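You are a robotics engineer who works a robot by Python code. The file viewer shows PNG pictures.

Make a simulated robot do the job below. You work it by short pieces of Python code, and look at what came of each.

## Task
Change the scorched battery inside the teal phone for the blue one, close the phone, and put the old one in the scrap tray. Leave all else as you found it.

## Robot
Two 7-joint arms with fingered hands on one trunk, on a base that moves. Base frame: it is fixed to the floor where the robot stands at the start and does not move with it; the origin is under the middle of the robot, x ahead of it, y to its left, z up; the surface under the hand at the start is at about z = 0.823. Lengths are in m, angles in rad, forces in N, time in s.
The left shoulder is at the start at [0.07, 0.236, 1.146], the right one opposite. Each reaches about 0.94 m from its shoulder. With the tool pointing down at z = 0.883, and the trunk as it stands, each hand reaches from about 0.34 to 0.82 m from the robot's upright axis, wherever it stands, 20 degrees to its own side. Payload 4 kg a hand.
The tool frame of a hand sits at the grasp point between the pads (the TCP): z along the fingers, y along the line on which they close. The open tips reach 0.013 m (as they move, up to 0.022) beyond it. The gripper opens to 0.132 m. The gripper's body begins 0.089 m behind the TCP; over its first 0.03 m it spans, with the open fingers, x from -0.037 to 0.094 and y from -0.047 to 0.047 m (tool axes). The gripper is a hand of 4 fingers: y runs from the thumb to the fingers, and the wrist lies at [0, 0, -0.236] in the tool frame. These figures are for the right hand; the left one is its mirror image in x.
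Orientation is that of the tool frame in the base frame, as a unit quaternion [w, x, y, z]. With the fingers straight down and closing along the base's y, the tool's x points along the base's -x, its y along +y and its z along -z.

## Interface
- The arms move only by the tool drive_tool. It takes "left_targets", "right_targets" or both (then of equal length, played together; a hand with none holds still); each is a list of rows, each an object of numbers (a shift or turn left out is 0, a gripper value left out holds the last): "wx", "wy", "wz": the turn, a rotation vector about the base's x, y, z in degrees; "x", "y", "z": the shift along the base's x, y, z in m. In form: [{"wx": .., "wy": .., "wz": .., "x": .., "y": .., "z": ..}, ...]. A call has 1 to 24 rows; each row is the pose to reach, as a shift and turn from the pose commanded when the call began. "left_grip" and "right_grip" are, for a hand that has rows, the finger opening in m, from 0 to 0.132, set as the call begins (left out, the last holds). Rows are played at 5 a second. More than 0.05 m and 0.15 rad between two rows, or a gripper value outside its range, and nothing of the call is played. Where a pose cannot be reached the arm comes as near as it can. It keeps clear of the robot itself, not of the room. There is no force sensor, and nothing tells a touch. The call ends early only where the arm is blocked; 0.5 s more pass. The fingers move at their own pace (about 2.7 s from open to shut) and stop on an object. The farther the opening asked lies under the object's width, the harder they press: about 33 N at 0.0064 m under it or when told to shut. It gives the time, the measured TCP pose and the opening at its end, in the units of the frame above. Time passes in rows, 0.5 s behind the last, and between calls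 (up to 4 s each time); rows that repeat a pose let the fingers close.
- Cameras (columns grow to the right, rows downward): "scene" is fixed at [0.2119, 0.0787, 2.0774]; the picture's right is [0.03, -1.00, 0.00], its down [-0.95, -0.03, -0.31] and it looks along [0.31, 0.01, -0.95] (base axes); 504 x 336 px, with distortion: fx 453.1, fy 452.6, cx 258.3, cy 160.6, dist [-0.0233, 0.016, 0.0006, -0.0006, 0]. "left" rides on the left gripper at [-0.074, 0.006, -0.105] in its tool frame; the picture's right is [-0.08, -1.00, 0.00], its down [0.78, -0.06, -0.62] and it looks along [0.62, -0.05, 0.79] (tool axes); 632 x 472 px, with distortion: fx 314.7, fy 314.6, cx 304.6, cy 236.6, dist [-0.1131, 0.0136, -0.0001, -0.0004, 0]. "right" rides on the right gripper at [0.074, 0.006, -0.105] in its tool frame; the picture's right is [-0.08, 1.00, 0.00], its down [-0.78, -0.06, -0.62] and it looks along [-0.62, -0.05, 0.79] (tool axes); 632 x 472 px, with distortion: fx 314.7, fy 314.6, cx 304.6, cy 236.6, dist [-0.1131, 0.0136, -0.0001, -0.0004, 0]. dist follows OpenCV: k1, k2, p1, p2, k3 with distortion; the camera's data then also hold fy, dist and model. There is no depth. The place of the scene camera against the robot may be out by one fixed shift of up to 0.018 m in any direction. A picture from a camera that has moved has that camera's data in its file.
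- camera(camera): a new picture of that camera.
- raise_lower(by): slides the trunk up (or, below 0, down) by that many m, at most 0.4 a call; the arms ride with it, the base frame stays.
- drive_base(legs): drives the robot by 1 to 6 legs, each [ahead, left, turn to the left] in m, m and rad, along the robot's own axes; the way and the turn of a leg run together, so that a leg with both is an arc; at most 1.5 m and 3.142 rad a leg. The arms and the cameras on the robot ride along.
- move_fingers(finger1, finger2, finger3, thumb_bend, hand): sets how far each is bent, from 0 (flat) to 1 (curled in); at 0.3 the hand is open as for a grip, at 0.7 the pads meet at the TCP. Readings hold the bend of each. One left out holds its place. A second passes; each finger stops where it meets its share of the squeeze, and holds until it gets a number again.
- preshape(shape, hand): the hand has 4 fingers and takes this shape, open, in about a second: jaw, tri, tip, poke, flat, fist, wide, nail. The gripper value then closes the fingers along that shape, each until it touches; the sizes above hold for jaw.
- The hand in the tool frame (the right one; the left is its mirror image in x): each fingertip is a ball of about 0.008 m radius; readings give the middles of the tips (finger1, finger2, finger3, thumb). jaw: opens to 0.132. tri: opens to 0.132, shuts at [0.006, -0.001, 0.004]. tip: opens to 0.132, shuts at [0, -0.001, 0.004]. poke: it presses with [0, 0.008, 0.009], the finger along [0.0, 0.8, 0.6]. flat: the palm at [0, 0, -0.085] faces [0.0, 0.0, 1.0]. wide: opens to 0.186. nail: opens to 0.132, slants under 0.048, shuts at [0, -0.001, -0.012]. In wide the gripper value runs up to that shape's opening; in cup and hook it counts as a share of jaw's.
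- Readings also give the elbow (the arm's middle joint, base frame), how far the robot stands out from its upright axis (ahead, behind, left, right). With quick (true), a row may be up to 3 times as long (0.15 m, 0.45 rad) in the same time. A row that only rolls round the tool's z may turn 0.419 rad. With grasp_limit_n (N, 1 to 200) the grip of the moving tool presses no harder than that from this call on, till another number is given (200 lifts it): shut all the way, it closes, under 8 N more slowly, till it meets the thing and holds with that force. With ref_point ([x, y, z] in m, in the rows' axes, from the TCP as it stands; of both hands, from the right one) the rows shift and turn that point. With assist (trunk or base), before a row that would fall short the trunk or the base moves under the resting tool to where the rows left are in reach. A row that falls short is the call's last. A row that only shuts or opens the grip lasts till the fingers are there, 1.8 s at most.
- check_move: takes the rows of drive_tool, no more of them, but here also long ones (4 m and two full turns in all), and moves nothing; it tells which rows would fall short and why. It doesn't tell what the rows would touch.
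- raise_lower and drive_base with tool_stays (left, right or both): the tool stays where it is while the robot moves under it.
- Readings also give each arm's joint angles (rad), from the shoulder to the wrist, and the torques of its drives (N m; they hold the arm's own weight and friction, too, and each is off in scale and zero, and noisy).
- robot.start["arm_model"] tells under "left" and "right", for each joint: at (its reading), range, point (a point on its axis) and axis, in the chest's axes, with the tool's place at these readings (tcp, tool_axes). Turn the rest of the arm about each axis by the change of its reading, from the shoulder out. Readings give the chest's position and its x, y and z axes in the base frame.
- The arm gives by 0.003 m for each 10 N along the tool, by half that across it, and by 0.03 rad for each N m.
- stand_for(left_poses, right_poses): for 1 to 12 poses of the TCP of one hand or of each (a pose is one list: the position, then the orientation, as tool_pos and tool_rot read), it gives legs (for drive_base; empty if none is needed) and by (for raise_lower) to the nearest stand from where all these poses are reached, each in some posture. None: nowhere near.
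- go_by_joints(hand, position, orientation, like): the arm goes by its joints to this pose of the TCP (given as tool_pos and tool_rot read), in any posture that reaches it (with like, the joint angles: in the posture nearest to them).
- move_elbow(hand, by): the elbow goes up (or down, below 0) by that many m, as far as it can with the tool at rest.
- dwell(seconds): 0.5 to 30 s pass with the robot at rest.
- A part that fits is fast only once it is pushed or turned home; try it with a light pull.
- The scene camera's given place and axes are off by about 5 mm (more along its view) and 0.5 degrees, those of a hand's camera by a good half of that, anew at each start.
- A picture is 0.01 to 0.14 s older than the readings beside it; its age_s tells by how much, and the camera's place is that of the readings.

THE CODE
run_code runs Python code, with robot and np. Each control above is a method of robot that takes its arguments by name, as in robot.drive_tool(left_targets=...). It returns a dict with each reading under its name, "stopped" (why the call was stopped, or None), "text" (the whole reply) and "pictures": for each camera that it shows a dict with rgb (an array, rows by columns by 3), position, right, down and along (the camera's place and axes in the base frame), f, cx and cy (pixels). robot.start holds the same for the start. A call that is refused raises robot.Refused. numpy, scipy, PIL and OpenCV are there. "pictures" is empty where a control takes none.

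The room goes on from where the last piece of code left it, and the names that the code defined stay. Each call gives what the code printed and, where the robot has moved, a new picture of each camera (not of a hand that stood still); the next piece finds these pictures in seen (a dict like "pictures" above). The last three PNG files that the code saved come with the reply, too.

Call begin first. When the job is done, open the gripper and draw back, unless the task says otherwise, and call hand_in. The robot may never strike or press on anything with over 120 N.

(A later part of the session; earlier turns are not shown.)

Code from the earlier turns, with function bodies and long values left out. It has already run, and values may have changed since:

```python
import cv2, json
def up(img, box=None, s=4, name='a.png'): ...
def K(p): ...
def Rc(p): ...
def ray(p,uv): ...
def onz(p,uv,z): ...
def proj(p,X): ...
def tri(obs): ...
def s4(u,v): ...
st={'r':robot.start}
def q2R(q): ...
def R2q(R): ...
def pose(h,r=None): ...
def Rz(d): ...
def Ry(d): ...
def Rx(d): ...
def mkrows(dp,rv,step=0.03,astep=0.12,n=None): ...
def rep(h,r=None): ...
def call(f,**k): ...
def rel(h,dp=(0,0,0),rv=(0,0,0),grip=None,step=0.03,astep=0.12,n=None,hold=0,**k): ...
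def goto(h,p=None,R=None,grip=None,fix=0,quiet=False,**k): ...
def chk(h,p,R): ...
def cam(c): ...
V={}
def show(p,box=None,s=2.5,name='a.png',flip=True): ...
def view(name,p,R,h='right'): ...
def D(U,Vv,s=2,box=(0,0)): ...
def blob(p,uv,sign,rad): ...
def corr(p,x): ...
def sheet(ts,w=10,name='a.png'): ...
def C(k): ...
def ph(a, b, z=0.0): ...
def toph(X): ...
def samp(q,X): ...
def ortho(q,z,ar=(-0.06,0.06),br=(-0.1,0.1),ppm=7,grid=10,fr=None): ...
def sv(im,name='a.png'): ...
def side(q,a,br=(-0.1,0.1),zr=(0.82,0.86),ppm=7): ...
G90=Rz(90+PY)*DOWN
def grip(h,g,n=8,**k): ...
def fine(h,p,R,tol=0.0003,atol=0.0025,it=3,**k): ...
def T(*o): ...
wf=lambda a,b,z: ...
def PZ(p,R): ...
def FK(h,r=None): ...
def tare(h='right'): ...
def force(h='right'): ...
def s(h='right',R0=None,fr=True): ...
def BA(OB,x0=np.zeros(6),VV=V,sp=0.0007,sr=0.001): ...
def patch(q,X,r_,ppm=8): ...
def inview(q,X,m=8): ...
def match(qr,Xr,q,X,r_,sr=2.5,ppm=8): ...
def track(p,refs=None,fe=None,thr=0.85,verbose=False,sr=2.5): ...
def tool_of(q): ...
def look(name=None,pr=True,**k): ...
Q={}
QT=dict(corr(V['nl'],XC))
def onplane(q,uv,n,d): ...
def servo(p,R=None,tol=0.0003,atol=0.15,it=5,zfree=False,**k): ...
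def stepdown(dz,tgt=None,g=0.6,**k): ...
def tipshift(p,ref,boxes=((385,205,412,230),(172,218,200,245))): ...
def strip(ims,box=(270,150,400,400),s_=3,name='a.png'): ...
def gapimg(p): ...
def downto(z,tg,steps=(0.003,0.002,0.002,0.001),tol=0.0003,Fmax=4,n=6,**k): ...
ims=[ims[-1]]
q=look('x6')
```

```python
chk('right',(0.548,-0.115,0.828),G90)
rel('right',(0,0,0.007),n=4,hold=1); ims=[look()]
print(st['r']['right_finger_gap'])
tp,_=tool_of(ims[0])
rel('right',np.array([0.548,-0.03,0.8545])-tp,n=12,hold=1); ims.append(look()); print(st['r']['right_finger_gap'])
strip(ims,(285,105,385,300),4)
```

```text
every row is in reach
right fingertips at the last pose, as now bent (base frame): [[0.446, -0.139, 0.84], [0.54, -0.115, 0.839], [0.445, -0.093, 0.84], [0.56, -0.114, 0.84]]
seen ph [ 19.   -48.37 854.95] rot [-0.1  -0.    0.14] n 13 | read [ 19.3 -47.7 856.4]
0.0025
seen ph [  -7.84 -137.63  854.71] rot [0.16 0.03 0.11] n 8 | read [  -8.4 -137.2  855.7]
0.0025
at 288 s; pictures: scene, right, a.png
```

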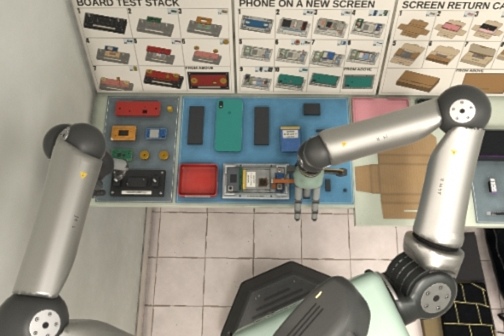

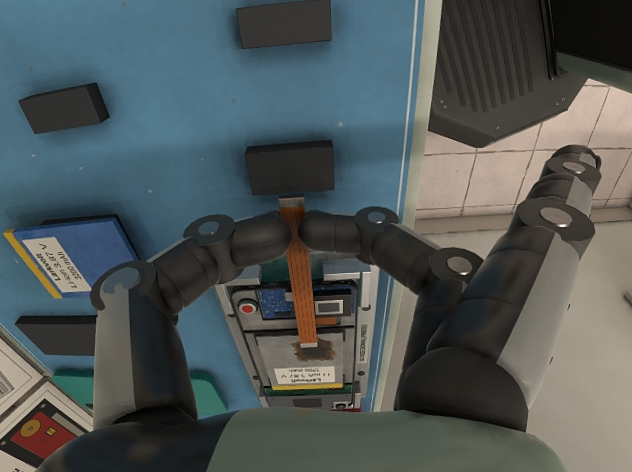

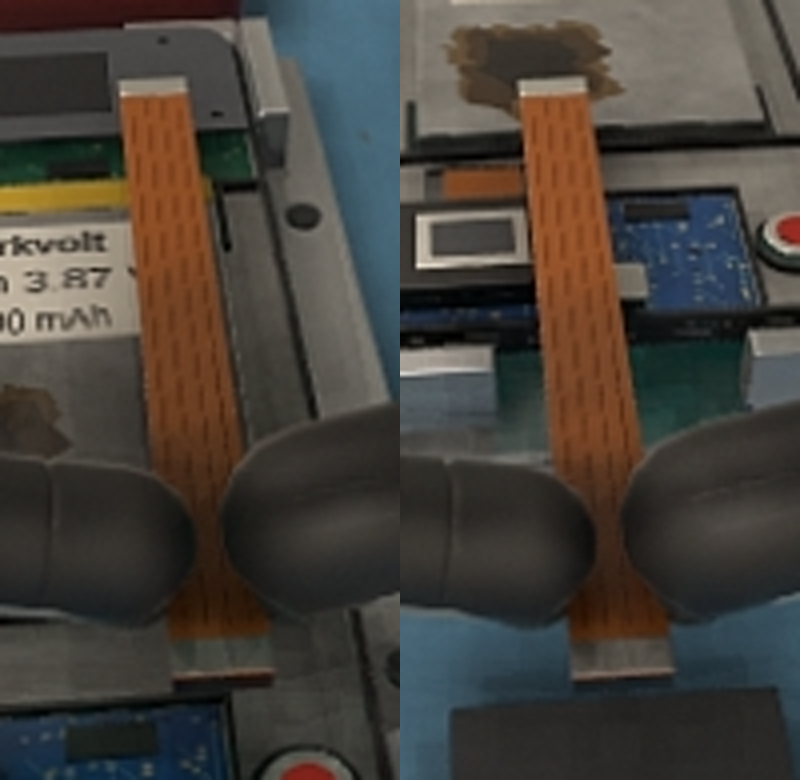

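```python
def Dp(U,Vv,s_=4,box=(285,105),off=0): return D(U-off,Vv,s_,box)
far=[Dp(520,79,off=400),Dp(586,77,off=400)]; near=[Dp(572,679,off=400),Dp(675,676,off=400)]
for z in (-0.0045,-0.005):
    print(z,[np.round(onplane(QT,u,(0,0,1),z)*1000,1) for u in near+far])
tp,_=tool_of(ims[-1])
rel('right',np.array([0.548,-0.115,0.8545])-tp,n=12,hold=1); q=look()
tp,_=tool_of(q); print(tp)
rel('right',np.array([0.548,-0.115,0.836])-tp,n=6,hold=2); q=look('z1'); print(tool_of(q)[0]); tare()
sv(ortho(q,0.8327,ar=(0.50,0.60),br=(-0.15,0.03),ppm=7,fr=wf))
```

```text
-0.0045 [array([12. ,  4.4, -4.5]), array([12.5, -5.5, -4.5]), array([-91.5,   3.4,  -4.5]), array([-91.2,  -6.4,  -4.5])]
-0.005 [array([12.3,  4.4, -5. ]), array([12.8, -5.5, -5. ]), array([-90.7,   3.5,  -5. ]), array([-90.5,  -6.4,  -5. ])]
track failed ['S1']
seen ph [  -8.82 -221.31  855.72] rot [0.05 0.   0.17] n None | read [  -8.3 -221.1  856.6]
[ 0.5481 -0.1145  0.8557]
track failed ['S1']
seen ph [  -7.97 -222.3   835.78] rot [-0.21  0.05  0.13] n None | read [  -8.6 -222.1  835.3]
[ 0.549  -0.1155  0.8358]
at 293 s; pictures: scene, right, a.png
```

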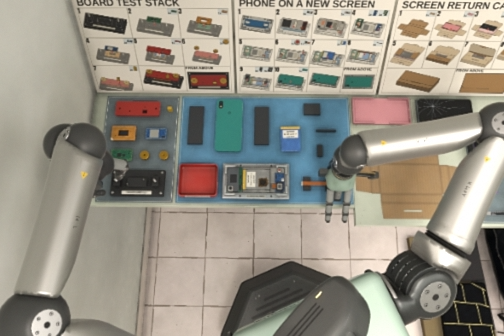

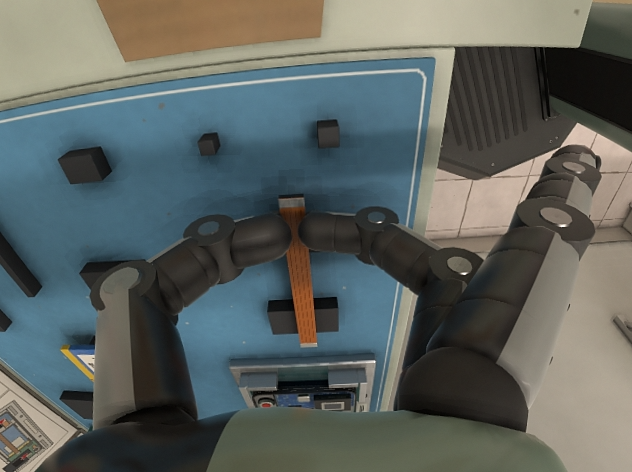

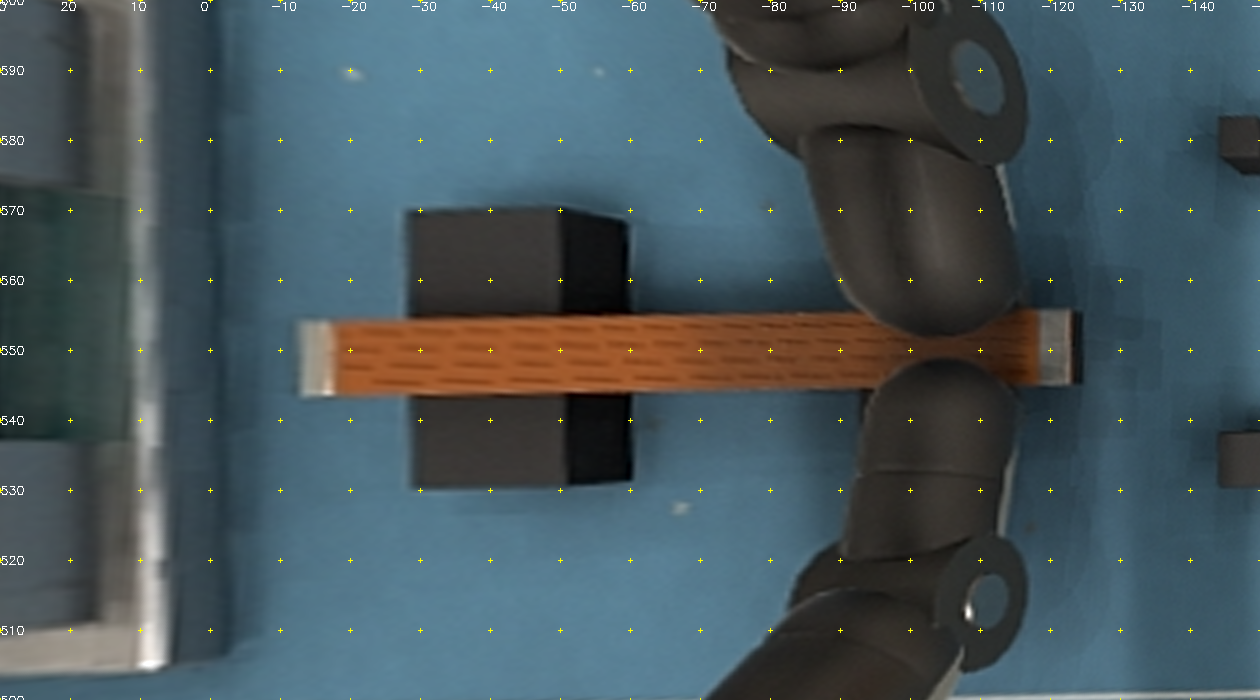

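```python
rel('right',(0,0.0012,-0.004),n=3,hold=1); s(); ims=[cam('right')]
rel('right',(0,0,-0.002),n=2,hold=1); s(); ims.append(cam('right'))
rel('right',(0,0,-0.0015),n=2,hold=1); s(); ims.append(cam('right'))
strip(ims,(270,105,400,300),4)
```

```text
t 293.8 xyz [ 549.6 -113.2  829.5] ph [  -7.3 -220. ] rot [-0.16 -0.    0.03] gap 0.0025 F [-0.1 -0.1 -1. ]
t 294.7 xyz [ 549.1 -113.8  829.2] ph [  -7.8 -220.6] rot [-0.16 -0.    0.03] gap 0.0025 F [-0.5 -0.5  0.1]
t 295.6 xyz [ 547.7 -113.6  826.7] ph [  -9.2 -220.4] rot [-0.08 -0.08  0.03] gap 0.0029 F [-0.5 -0.4  0. ]
at 296 s; pictures: scene, right, a.png
```

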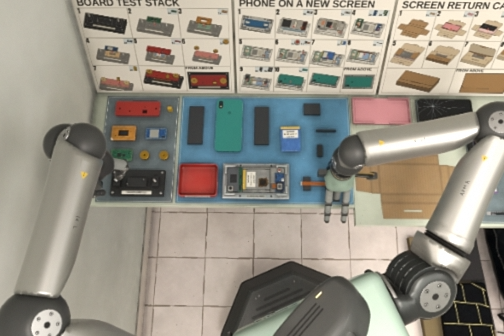

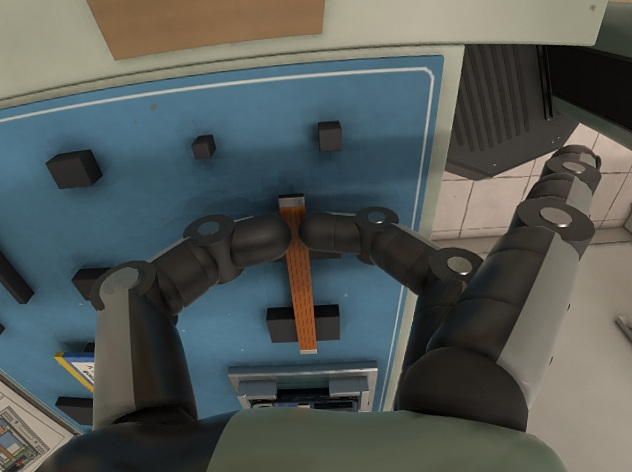

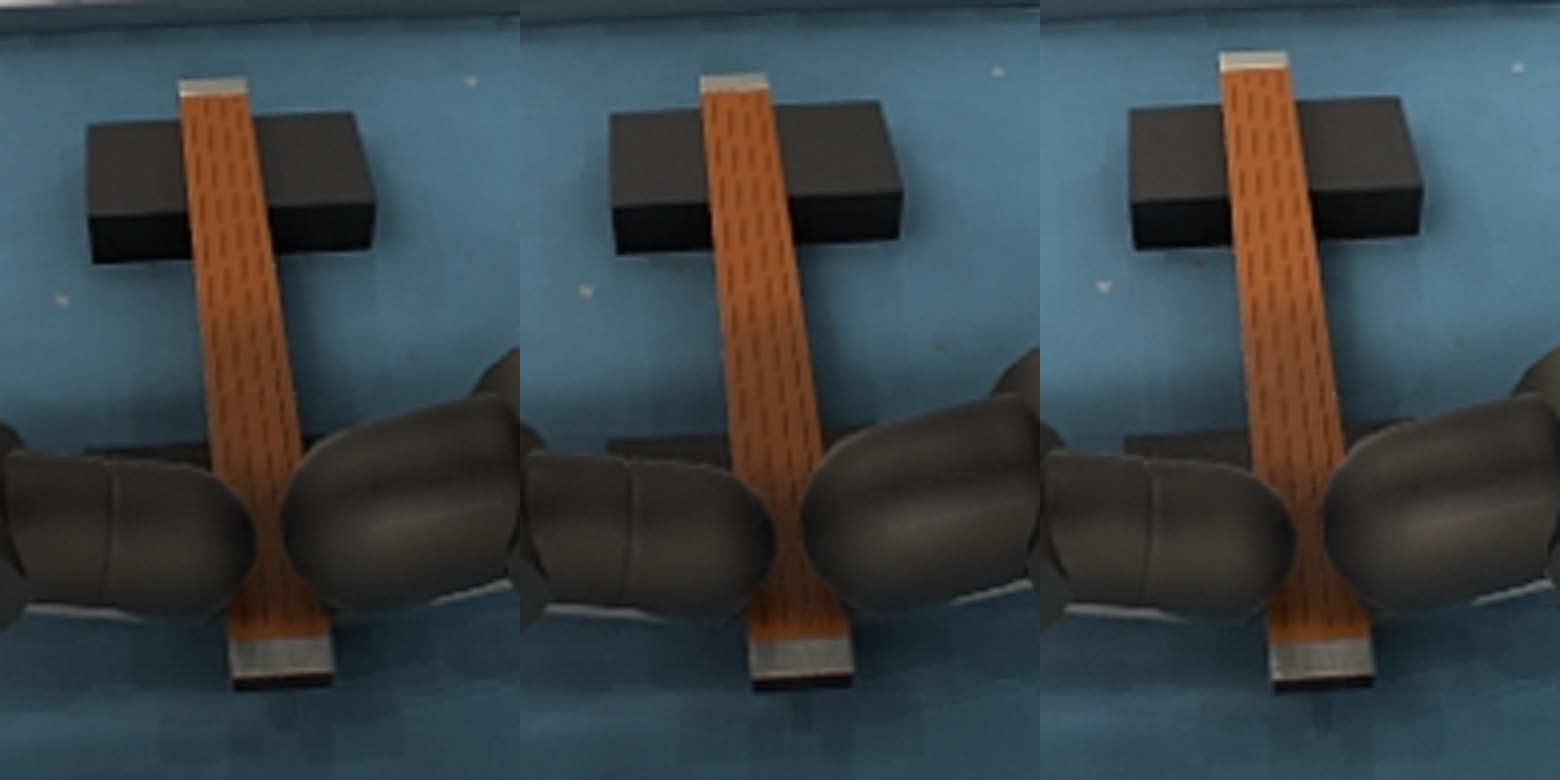

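```python
grip('right',0.016,n=5); V['park0']=cam('right'); V['park0']['tp'],V['park0']['tR']=pose('right'); s()
rel('right',(0,0,0.03),n=6,hold=1); s(); V['park1']=cam('right')
strip([V['park0'],V['park1']],(230,105,430,400),3.5)
```

```text
grip 0.016 gap 0.0142 tips [[0.0233, 0.1029, -0.0121], [-0.0003, 0.0154, -0.0096], [-0.0218, 0.1033, -0.0118], [0.0002, -0.0166, -0.0123]] [0.0, 0.71, 0.0, 0.55]
t 297.2 xyz [ 547.6 -113.6  826.5] ph [  -9.3 -220.4] rot [-0.16 -0.    0.03] gap 0.0142 F [-0.2 -0.3 -1.1]
t 299.2 xyz [ 549.9 -114.   858. ] ph [  -7.  -220.8] rot [-0.08 -0.08  0.03] gap 0.0142 F [-0.3 -0.  -0.2]
at 299 s; pictures: scene, right, a.png
```

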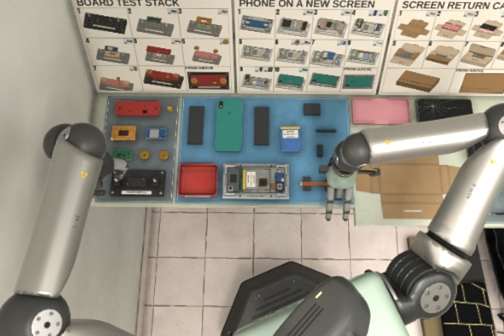

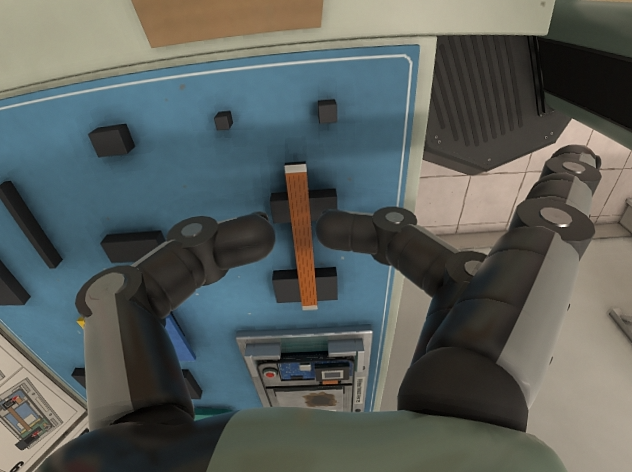

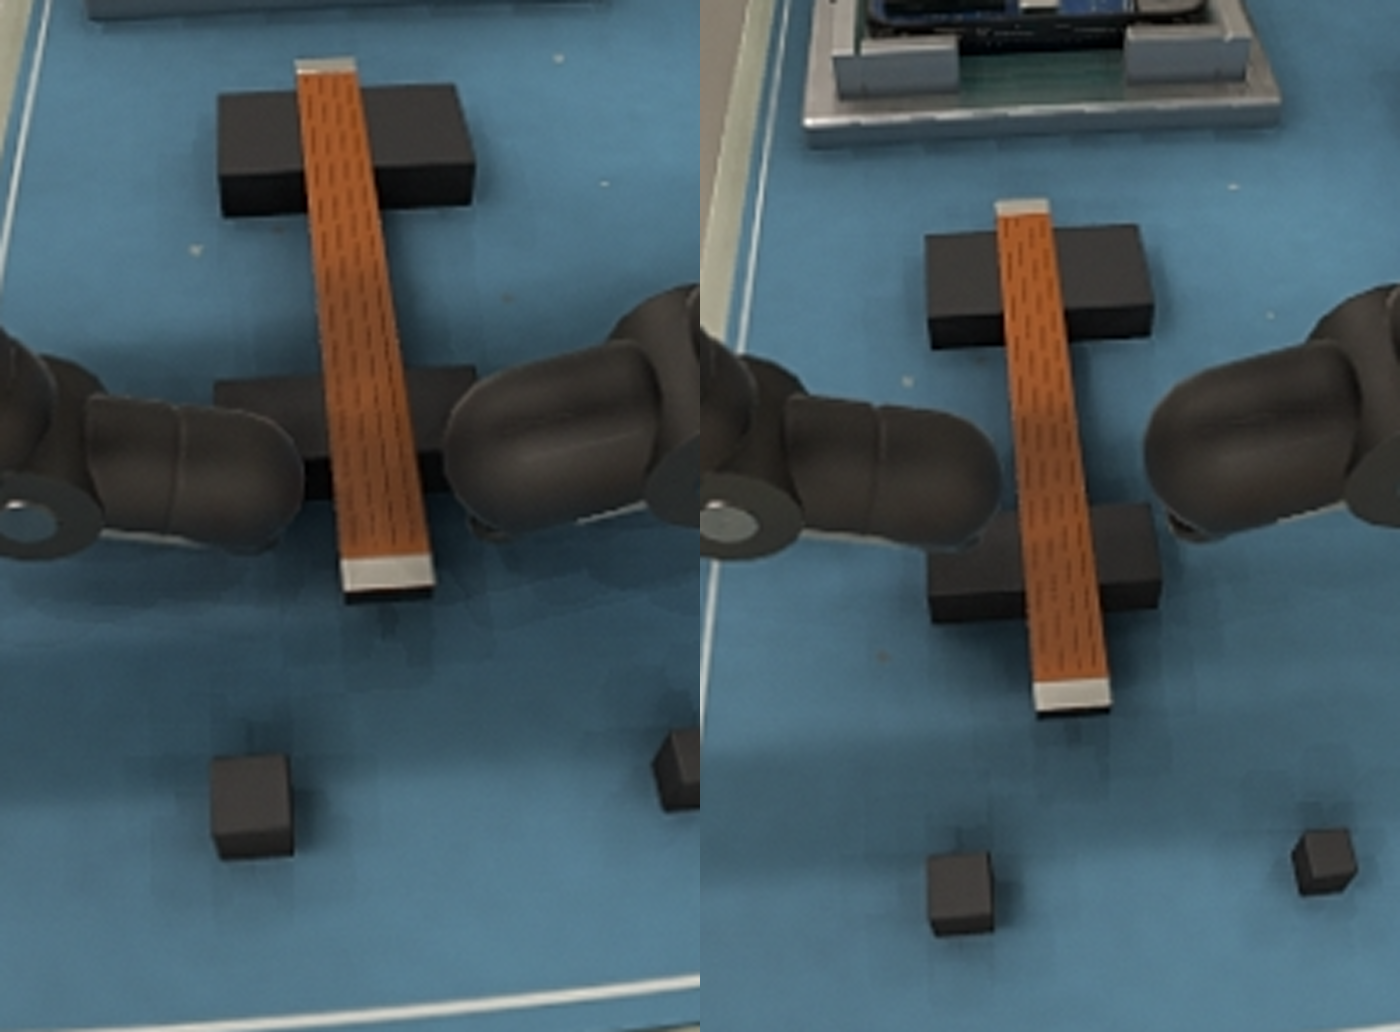

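```python
rel('right',(0,0,0.02),n=2)
goto('right',ph(-0.0004,-0.002,0.865),G90,step=0.02,hold=2,grip=0.058)
call('dwell',seconds=1)
ims=[]
for g in (0.060,0.056,0.052,0.048,0.044):
    r=grip('right',g,n=5); ims.append(look(pr=False))
sv(np.vstack([cv2.resize(i['rgb'][::-1,::-1][210:285,170:500],None,fx=4.5,fy=4.5,interpolation=cv2.INTER_CUBIC) for i in ims]))
tp,tR=tool_of(ims[-1]); print(toph(tp))
sv(ortho(ims[0],0.8466,ar=(-0.04,0.04),br=(-0.088,0.088),ppm=8),'b.png')
```

```text
right pos [0.5518 0.1051 0.8638] rv(deg, from DOWN) [-0.13  0.13 91.13] gap 0.0574 stopped None
grip 0.06 gap 0.0594 tips [[0.0233, 0.1029, -0.0121], [-0.0004, 0.0378, -0.0026], [-0.0218, 0.1033, -0.0118], [-0.0003, -0.0392, -0.0043]] [0.0, 0.53, 0.0, 0.42]
grip 0.056 gap 0.058 tips [[0.0232, 0.097, -0.0083], [0.0, 0.0356, -0.0026], [-0.0228, 0.0977, -0.0083], [0.0008, -0.0357, -0.0068]] [0.07, 0.56, 0.06, 0.42]
grip 0.052 gap 0.0523 tips [[0.0226, 0.102, -0.0122], [0.0002, 0.0338, -0.0077], [-0.0233, 0.1022, -0.0118], [0.0002, -0.0349, -0.01]] [0.02, 0.57, 0.01, 0.42]
grip 0.048 gap 0.0488 tips [[0.0234, 0.1007, -0.011], [0.0003, 0.0319, -0.0108], [-0.0233, 0.1022, -0.0118], [-0.0004, -0.0335, -0.0121]] [0.02, 0.59, 0.01, 0.42]
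grip 0.044 gap 0.0421 tips [[0.0234, 0.1024, -0.0117], [-0.0005, 0.0298, -0.0115], [-0.0232, 0.1015, -0.0101], [0.0006, -0.0317, -0.0118]] [0.01, 0.61, 0.02, 0.42]
[-0.0012 -0.0015  0.8638]
at 311 s; pictures: scene, right, a.png, b.png
```

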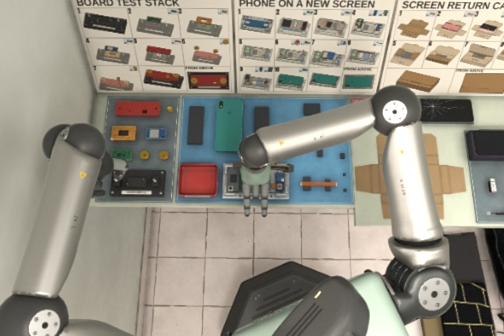

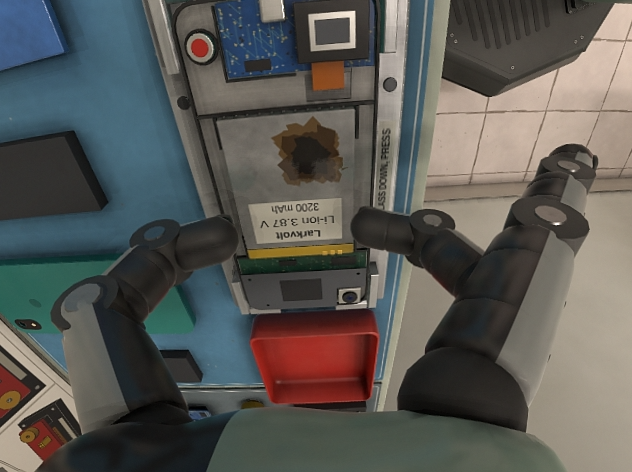

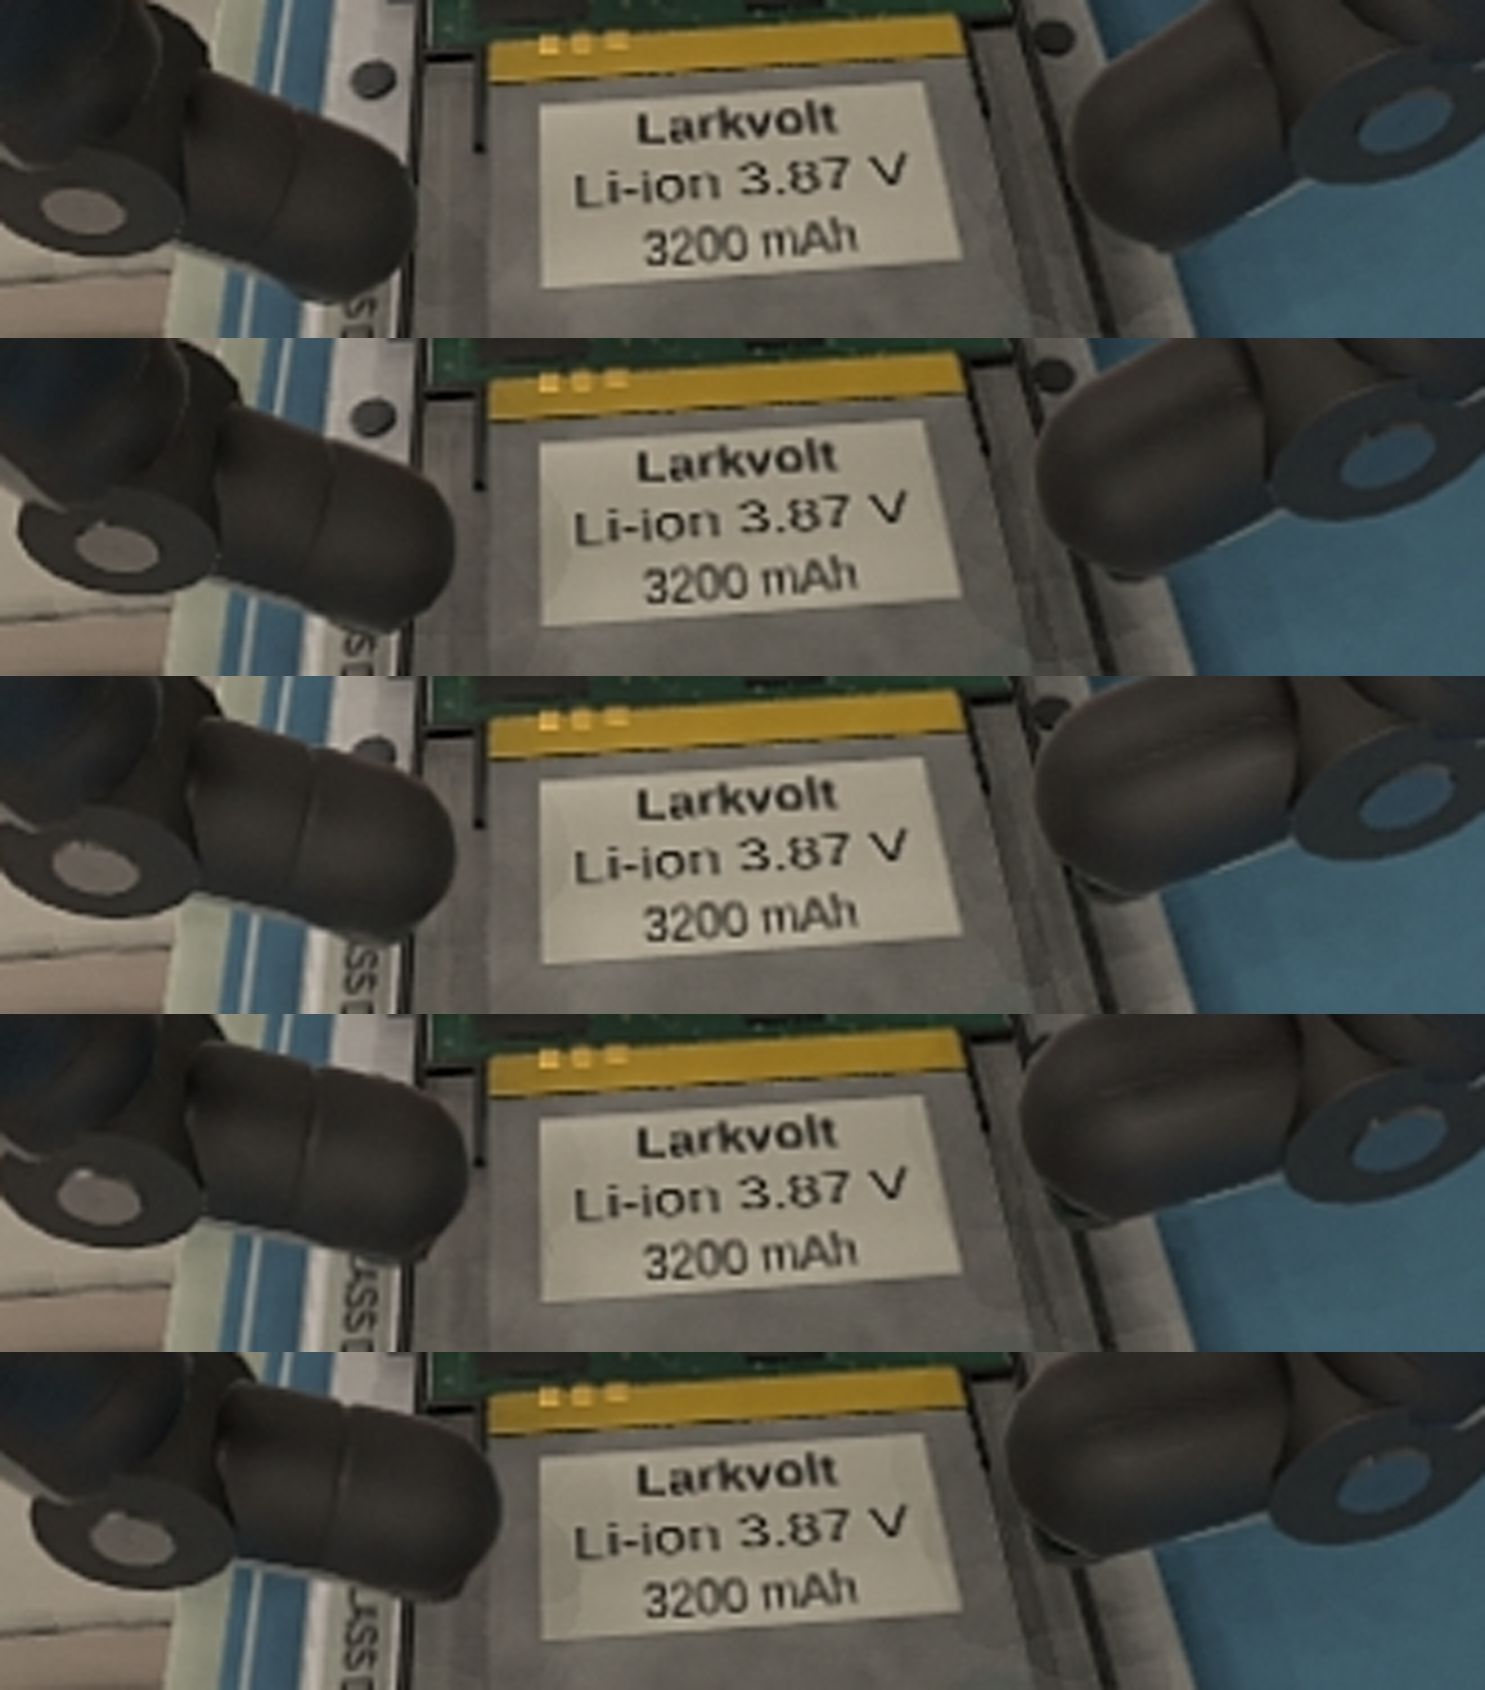

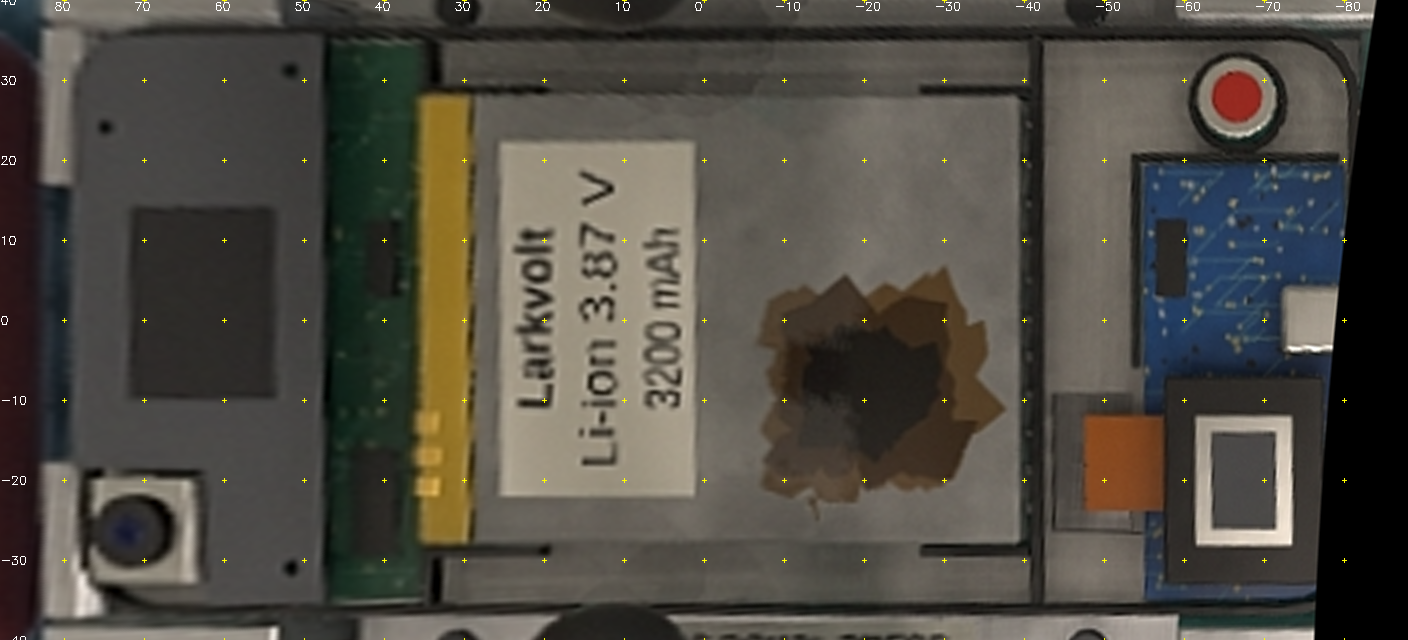

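```python
Q['bat0']=ims[0]
grip('right',0.0525,n=5)
tg=ph(0.0,-0.002,0.852)
q=servo(tg,G90,it=4); tare(); st['q']=q
for dz in (-0.003,-0.002,-0.001,-0.001,-0.001,-0.001,-0.001):
    F=stepdown(dz,tg)
    if F[2]>3.5: break
show(st['q'],(160,130,500,360),4.5)
```

```text
grip 0.0525 gap 0.0523 tips [[0.0234, 0.1024, -0.0117], [-0.0011, 0.0336, -0.0075], [-0.0232, 0.1015, -0.0101], [0.0002, -0.0365, -0.009]] [0.01, 0.57, 0.02, 0.42]
servo 4 ph [ -0.23  -1.57 852.2 ] rot [-0.34 -0.38  0.13] n 15
ph [ -0.34  -2.75 849.26] rot [-0.32 -0.39  0.07] n 15 F [ 0.4 -0.   3. ] tips [33.6 -7.5] [-36.5  -9. ]
ph [ -0.08  -1.6  846.99] rot [-0.3  -0.36  0.13] n 15 F [-0.1  0.3  1.7] tips [33.6 -7.5] [-36.5  -9. ]
ph [ -0.27  -1.65 846.67] rot [-0.32 -0.41  0.09] n 15 F [-0.  -0.1  2.4] tips [33.6 -7.5] [-36.5  -9. ]
ph [  0.85  -1.98 845.33] rot [-0.34 -0.37  0.13] n 15 F [0.  0.4 0.9] tips [33.6 -7.5] [-36.5  -9. ]
ph [  0.44  -2.03 844.65] rot [-0.35 -0.35  0.13] n 15 F [0.2 0.8 1.4] tips [33.6 -7.5] [-36.5  -9. ]
ph [  0.03  -1.98 844.31] rot [-0.34 -0.34  0.09] n 15 F [0.4 0.2 4.1] tips [33.6 -7.5] [-36.5  -9. ]
at 320 s; pictures: scene, right, a.png
```

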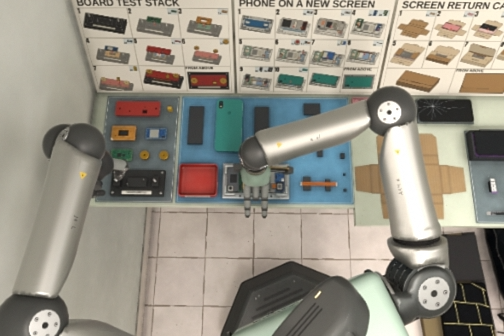

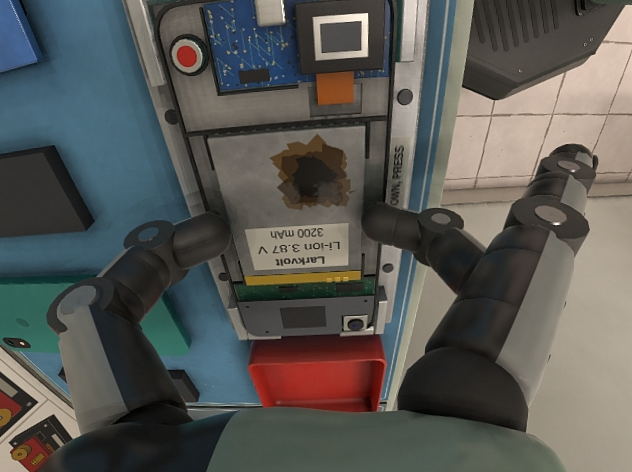

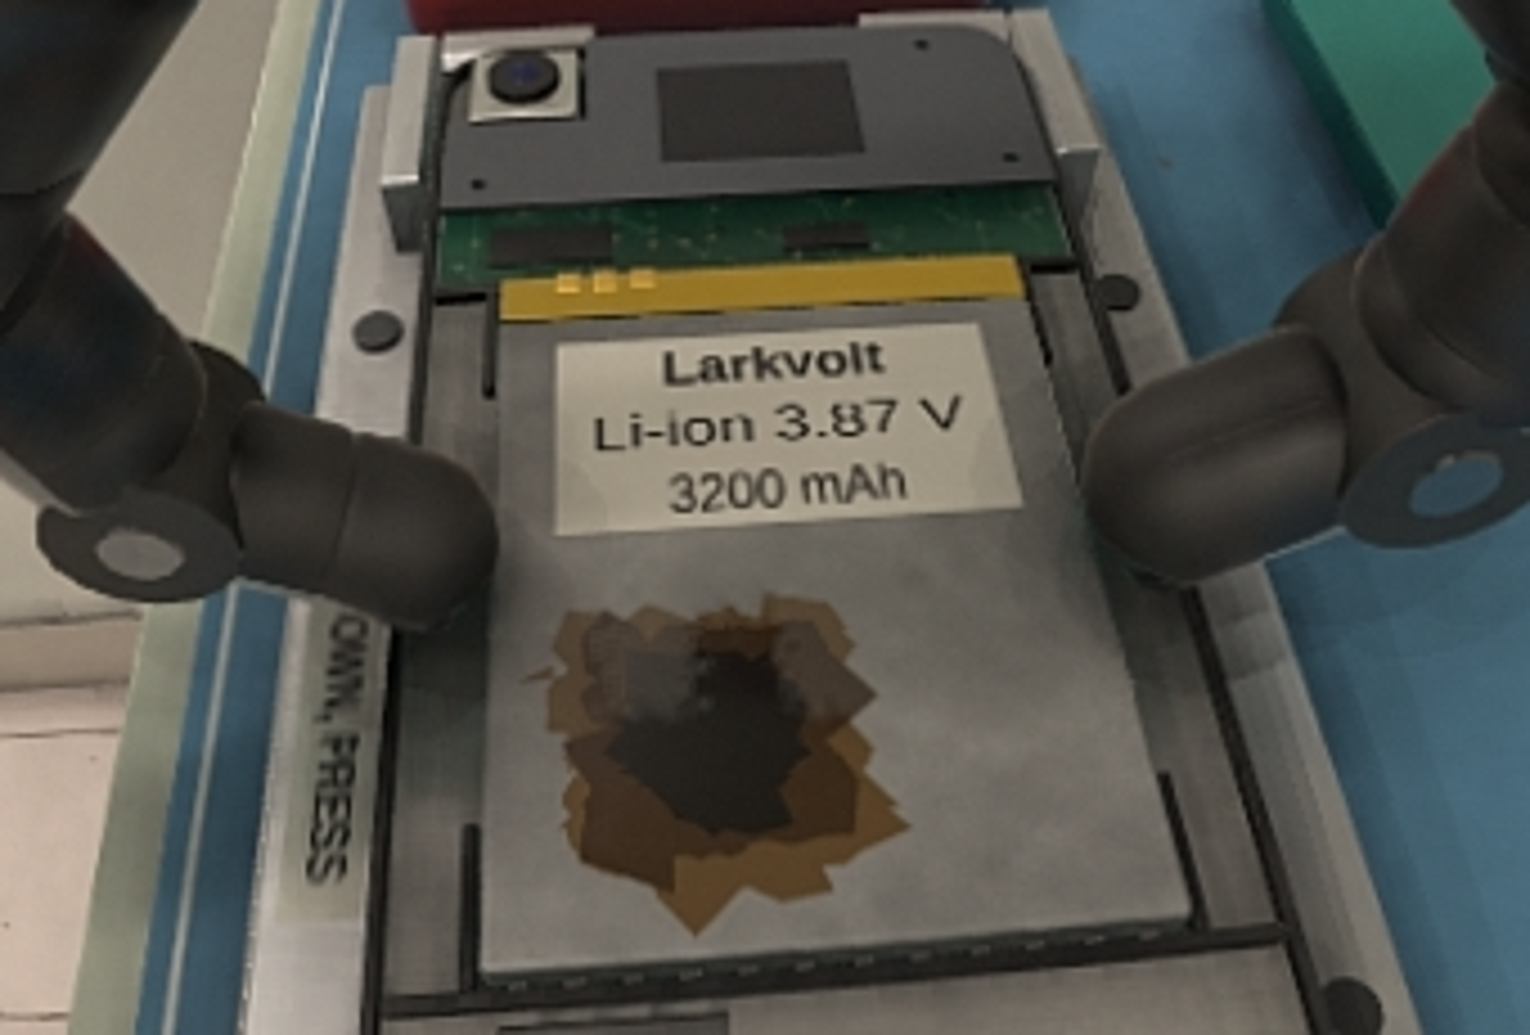

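```python
F=stepdown(-0.0008,tg)
r=rel('right',(0,0,-0.001),n=2,hold=5,grip=0.044,grasp_limit_n=6)
print(r['right_finger_gap'],r['right_fingertips'],force())
q=look('b1'); st['q']=q
show(q,(160,130,500,360),4.5)
```

```text
ph [ -0.54  -2.29 843.81] rot [-0.25 -0.3   0.11] n 15 F [0.2 1.4 5.5] tips [33.6 -7.5] [-36.4  -9.7]
0.0499 [[0.0232, 0.0863, -0.0009], [-0.0001, 0.0311, -0.0106], [-0.023, 0.0846, -0.0006], [-0.0004, -0.0338, -0.0104]] [ 0.1196 -0.025   3.2443]
seen ph [ -0.89  -2.95 843.08] rot [-0.33 -0.3   0.11] n 15 | read [ -2.   -3.7 842.6]
at 323 s; pictures: scene, a.png
```

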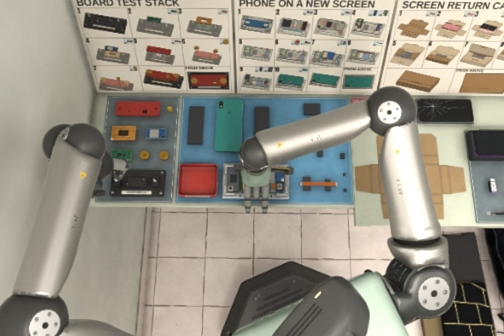

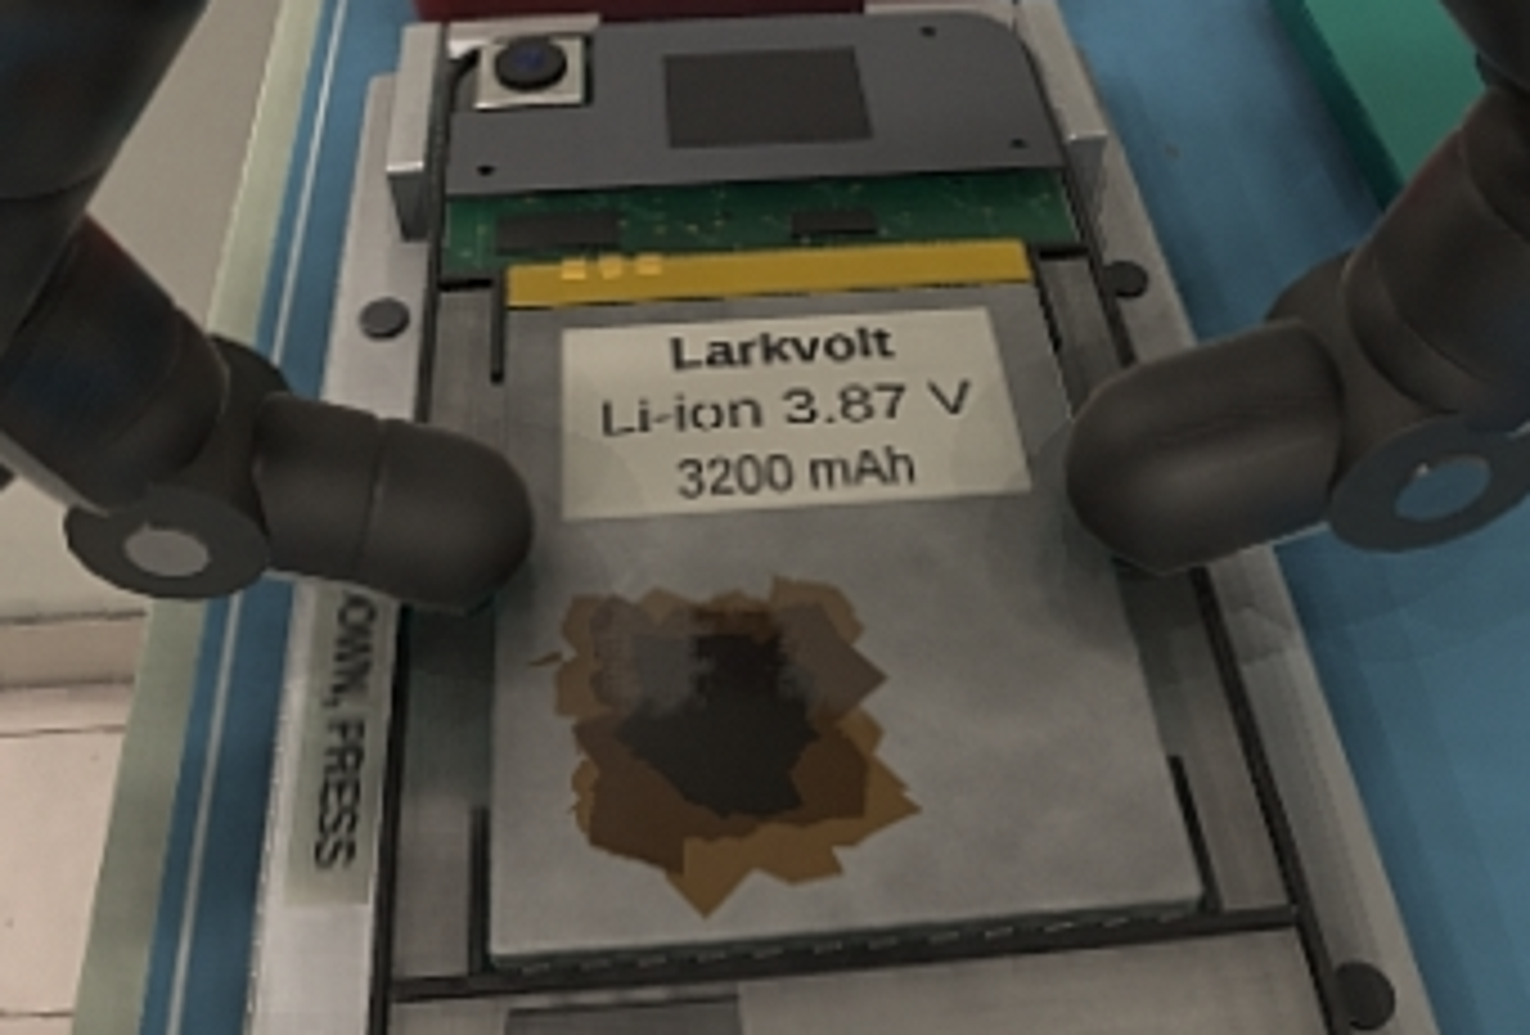

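```python
ims=[q]
for dz in (0.002,0.0015,0.0015):
    F=stepdown(dz); print(st['r']['right_finger_gap']); ims.append(st['q'])
sheet([cv2.resize(i['rgb'][::-1,::-1][160:360,230:450],None,fx=3.5,fy=3.5,interpolation=cv2.INTER_CUBIC) for i in ims],2)
```

```text
ph [ -0.58  -2.38 843.39] rot [-0.36 -0.23  0.14] n 15 F [-0.8 -1.1  0.8] tips [ 31.1 -10.6] [-33.2 -11.4]
0.0501
ph [ -0.68  -2.38 844.57] rot [-0.31 -0.26  0.09] n 15 F [0.2 0.  0.5] tips [ 31.1 -10.6] [-33.2 -11.4]
0.0497
ph [ -0.89  -2.39 845.72] rot [-0.34 -0.32  0.09] n 15 F [0.8 0.5 0.8] tips [ 31.1 -10.6] [-33.2 -11.4]
0.0497
at 325 s; pictures: scene, a.png
```

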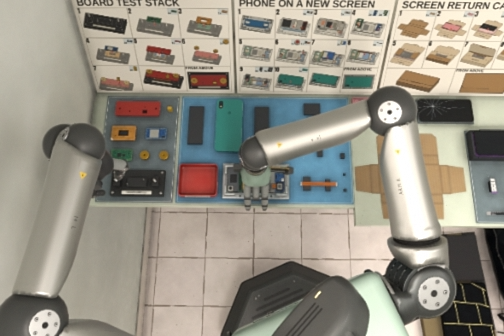

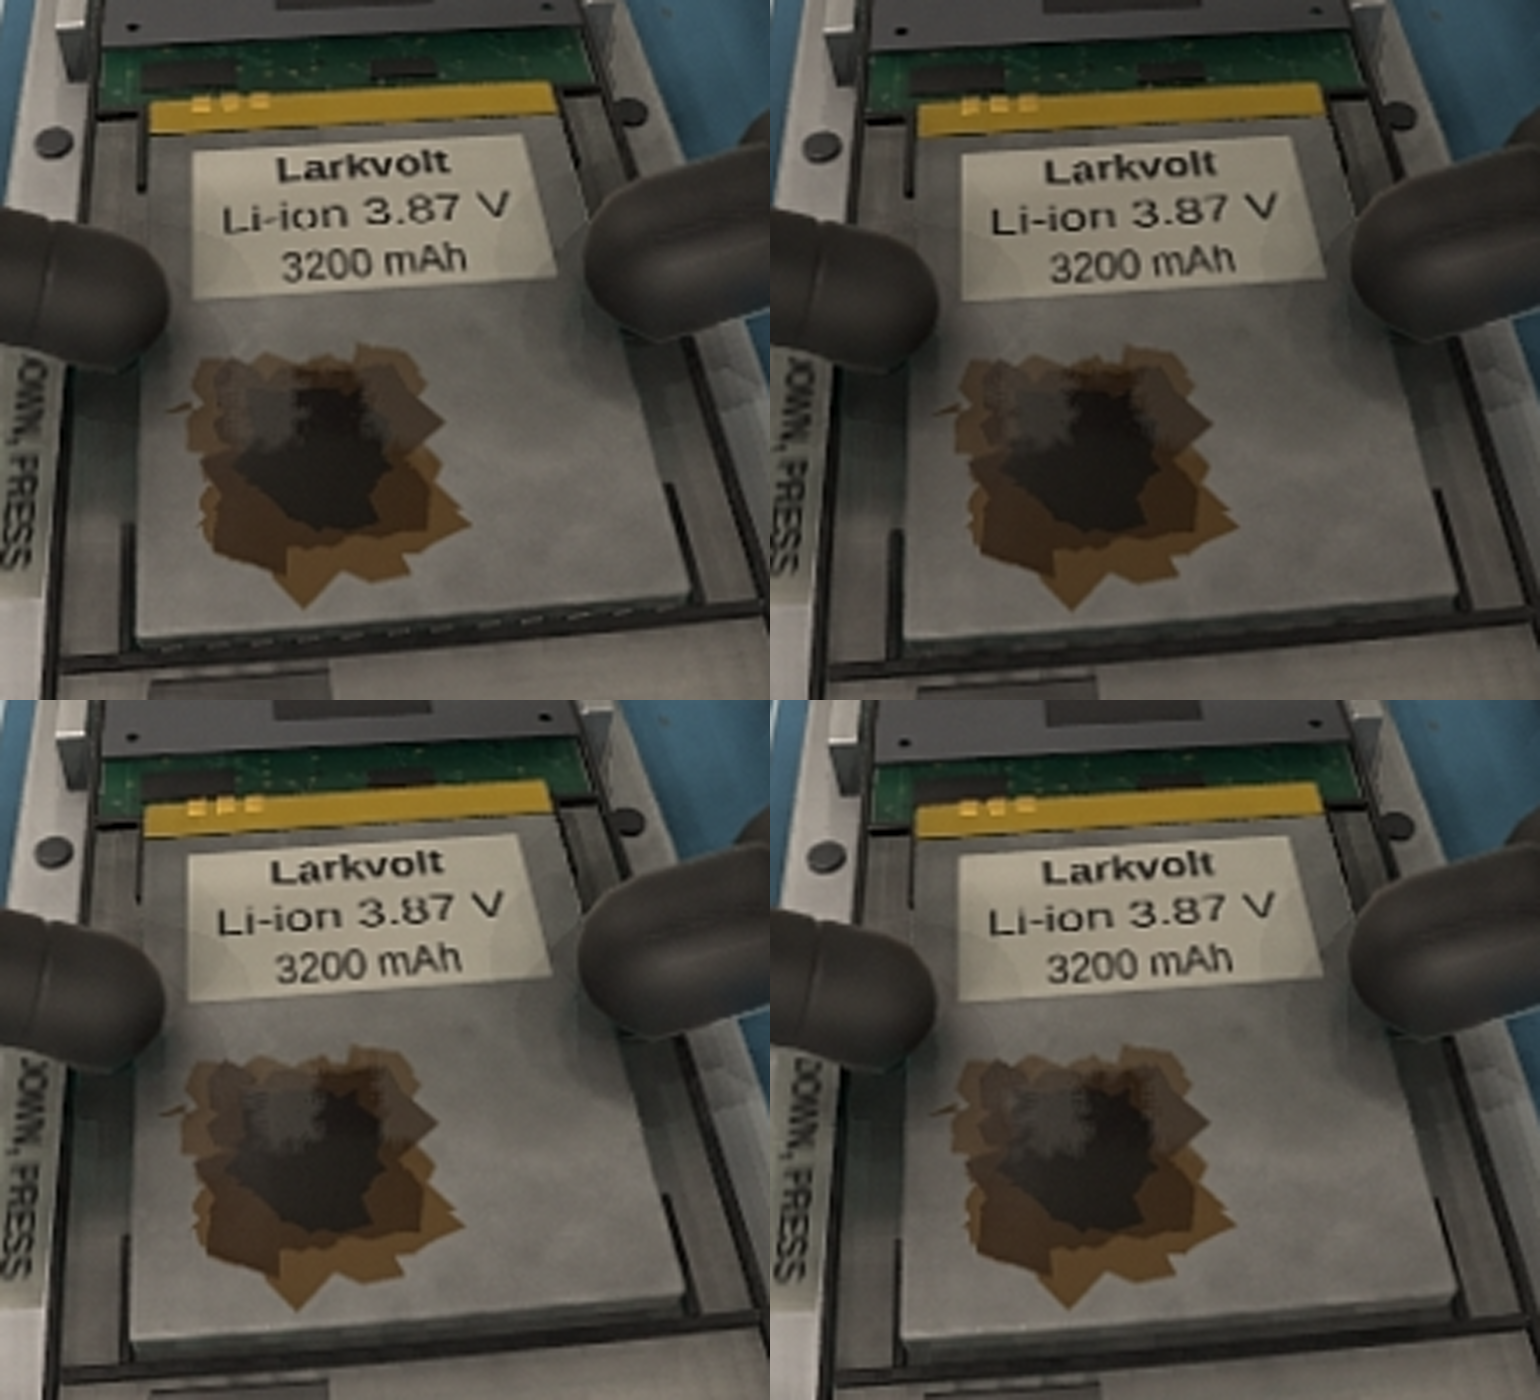

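```python
call('dwell',seconds=8); q=look('b2'); print(st['r']['right_finger_gap'])
sheet([cv2.resize(i['rgb'][::-1,::-1][160:360,230:450],None,fx=3,fy=3,interpolation=cv2.INTER_CUBIC) for i in (ims[-1],q)],2,'b.png')
for z in (0.844,0.848):
    pass
sv(np.vstack([np.hstack([ortho(C(k),z,ar=(0.485,0.62),br=(0.19,0.34),ppm=3.4,fr=wf) for k in ('f','i','a')]) for z in (0.845,0.8245)]),'a.png')
```

```text
seen ph [ -0.92  -2.41 845.69] rot [-0.35 -0.31  0.08] n 15 | read [ -0.6  -2.5 846.2]
0.0497
at 333 s; pictures: scene, b.png, a.png
```

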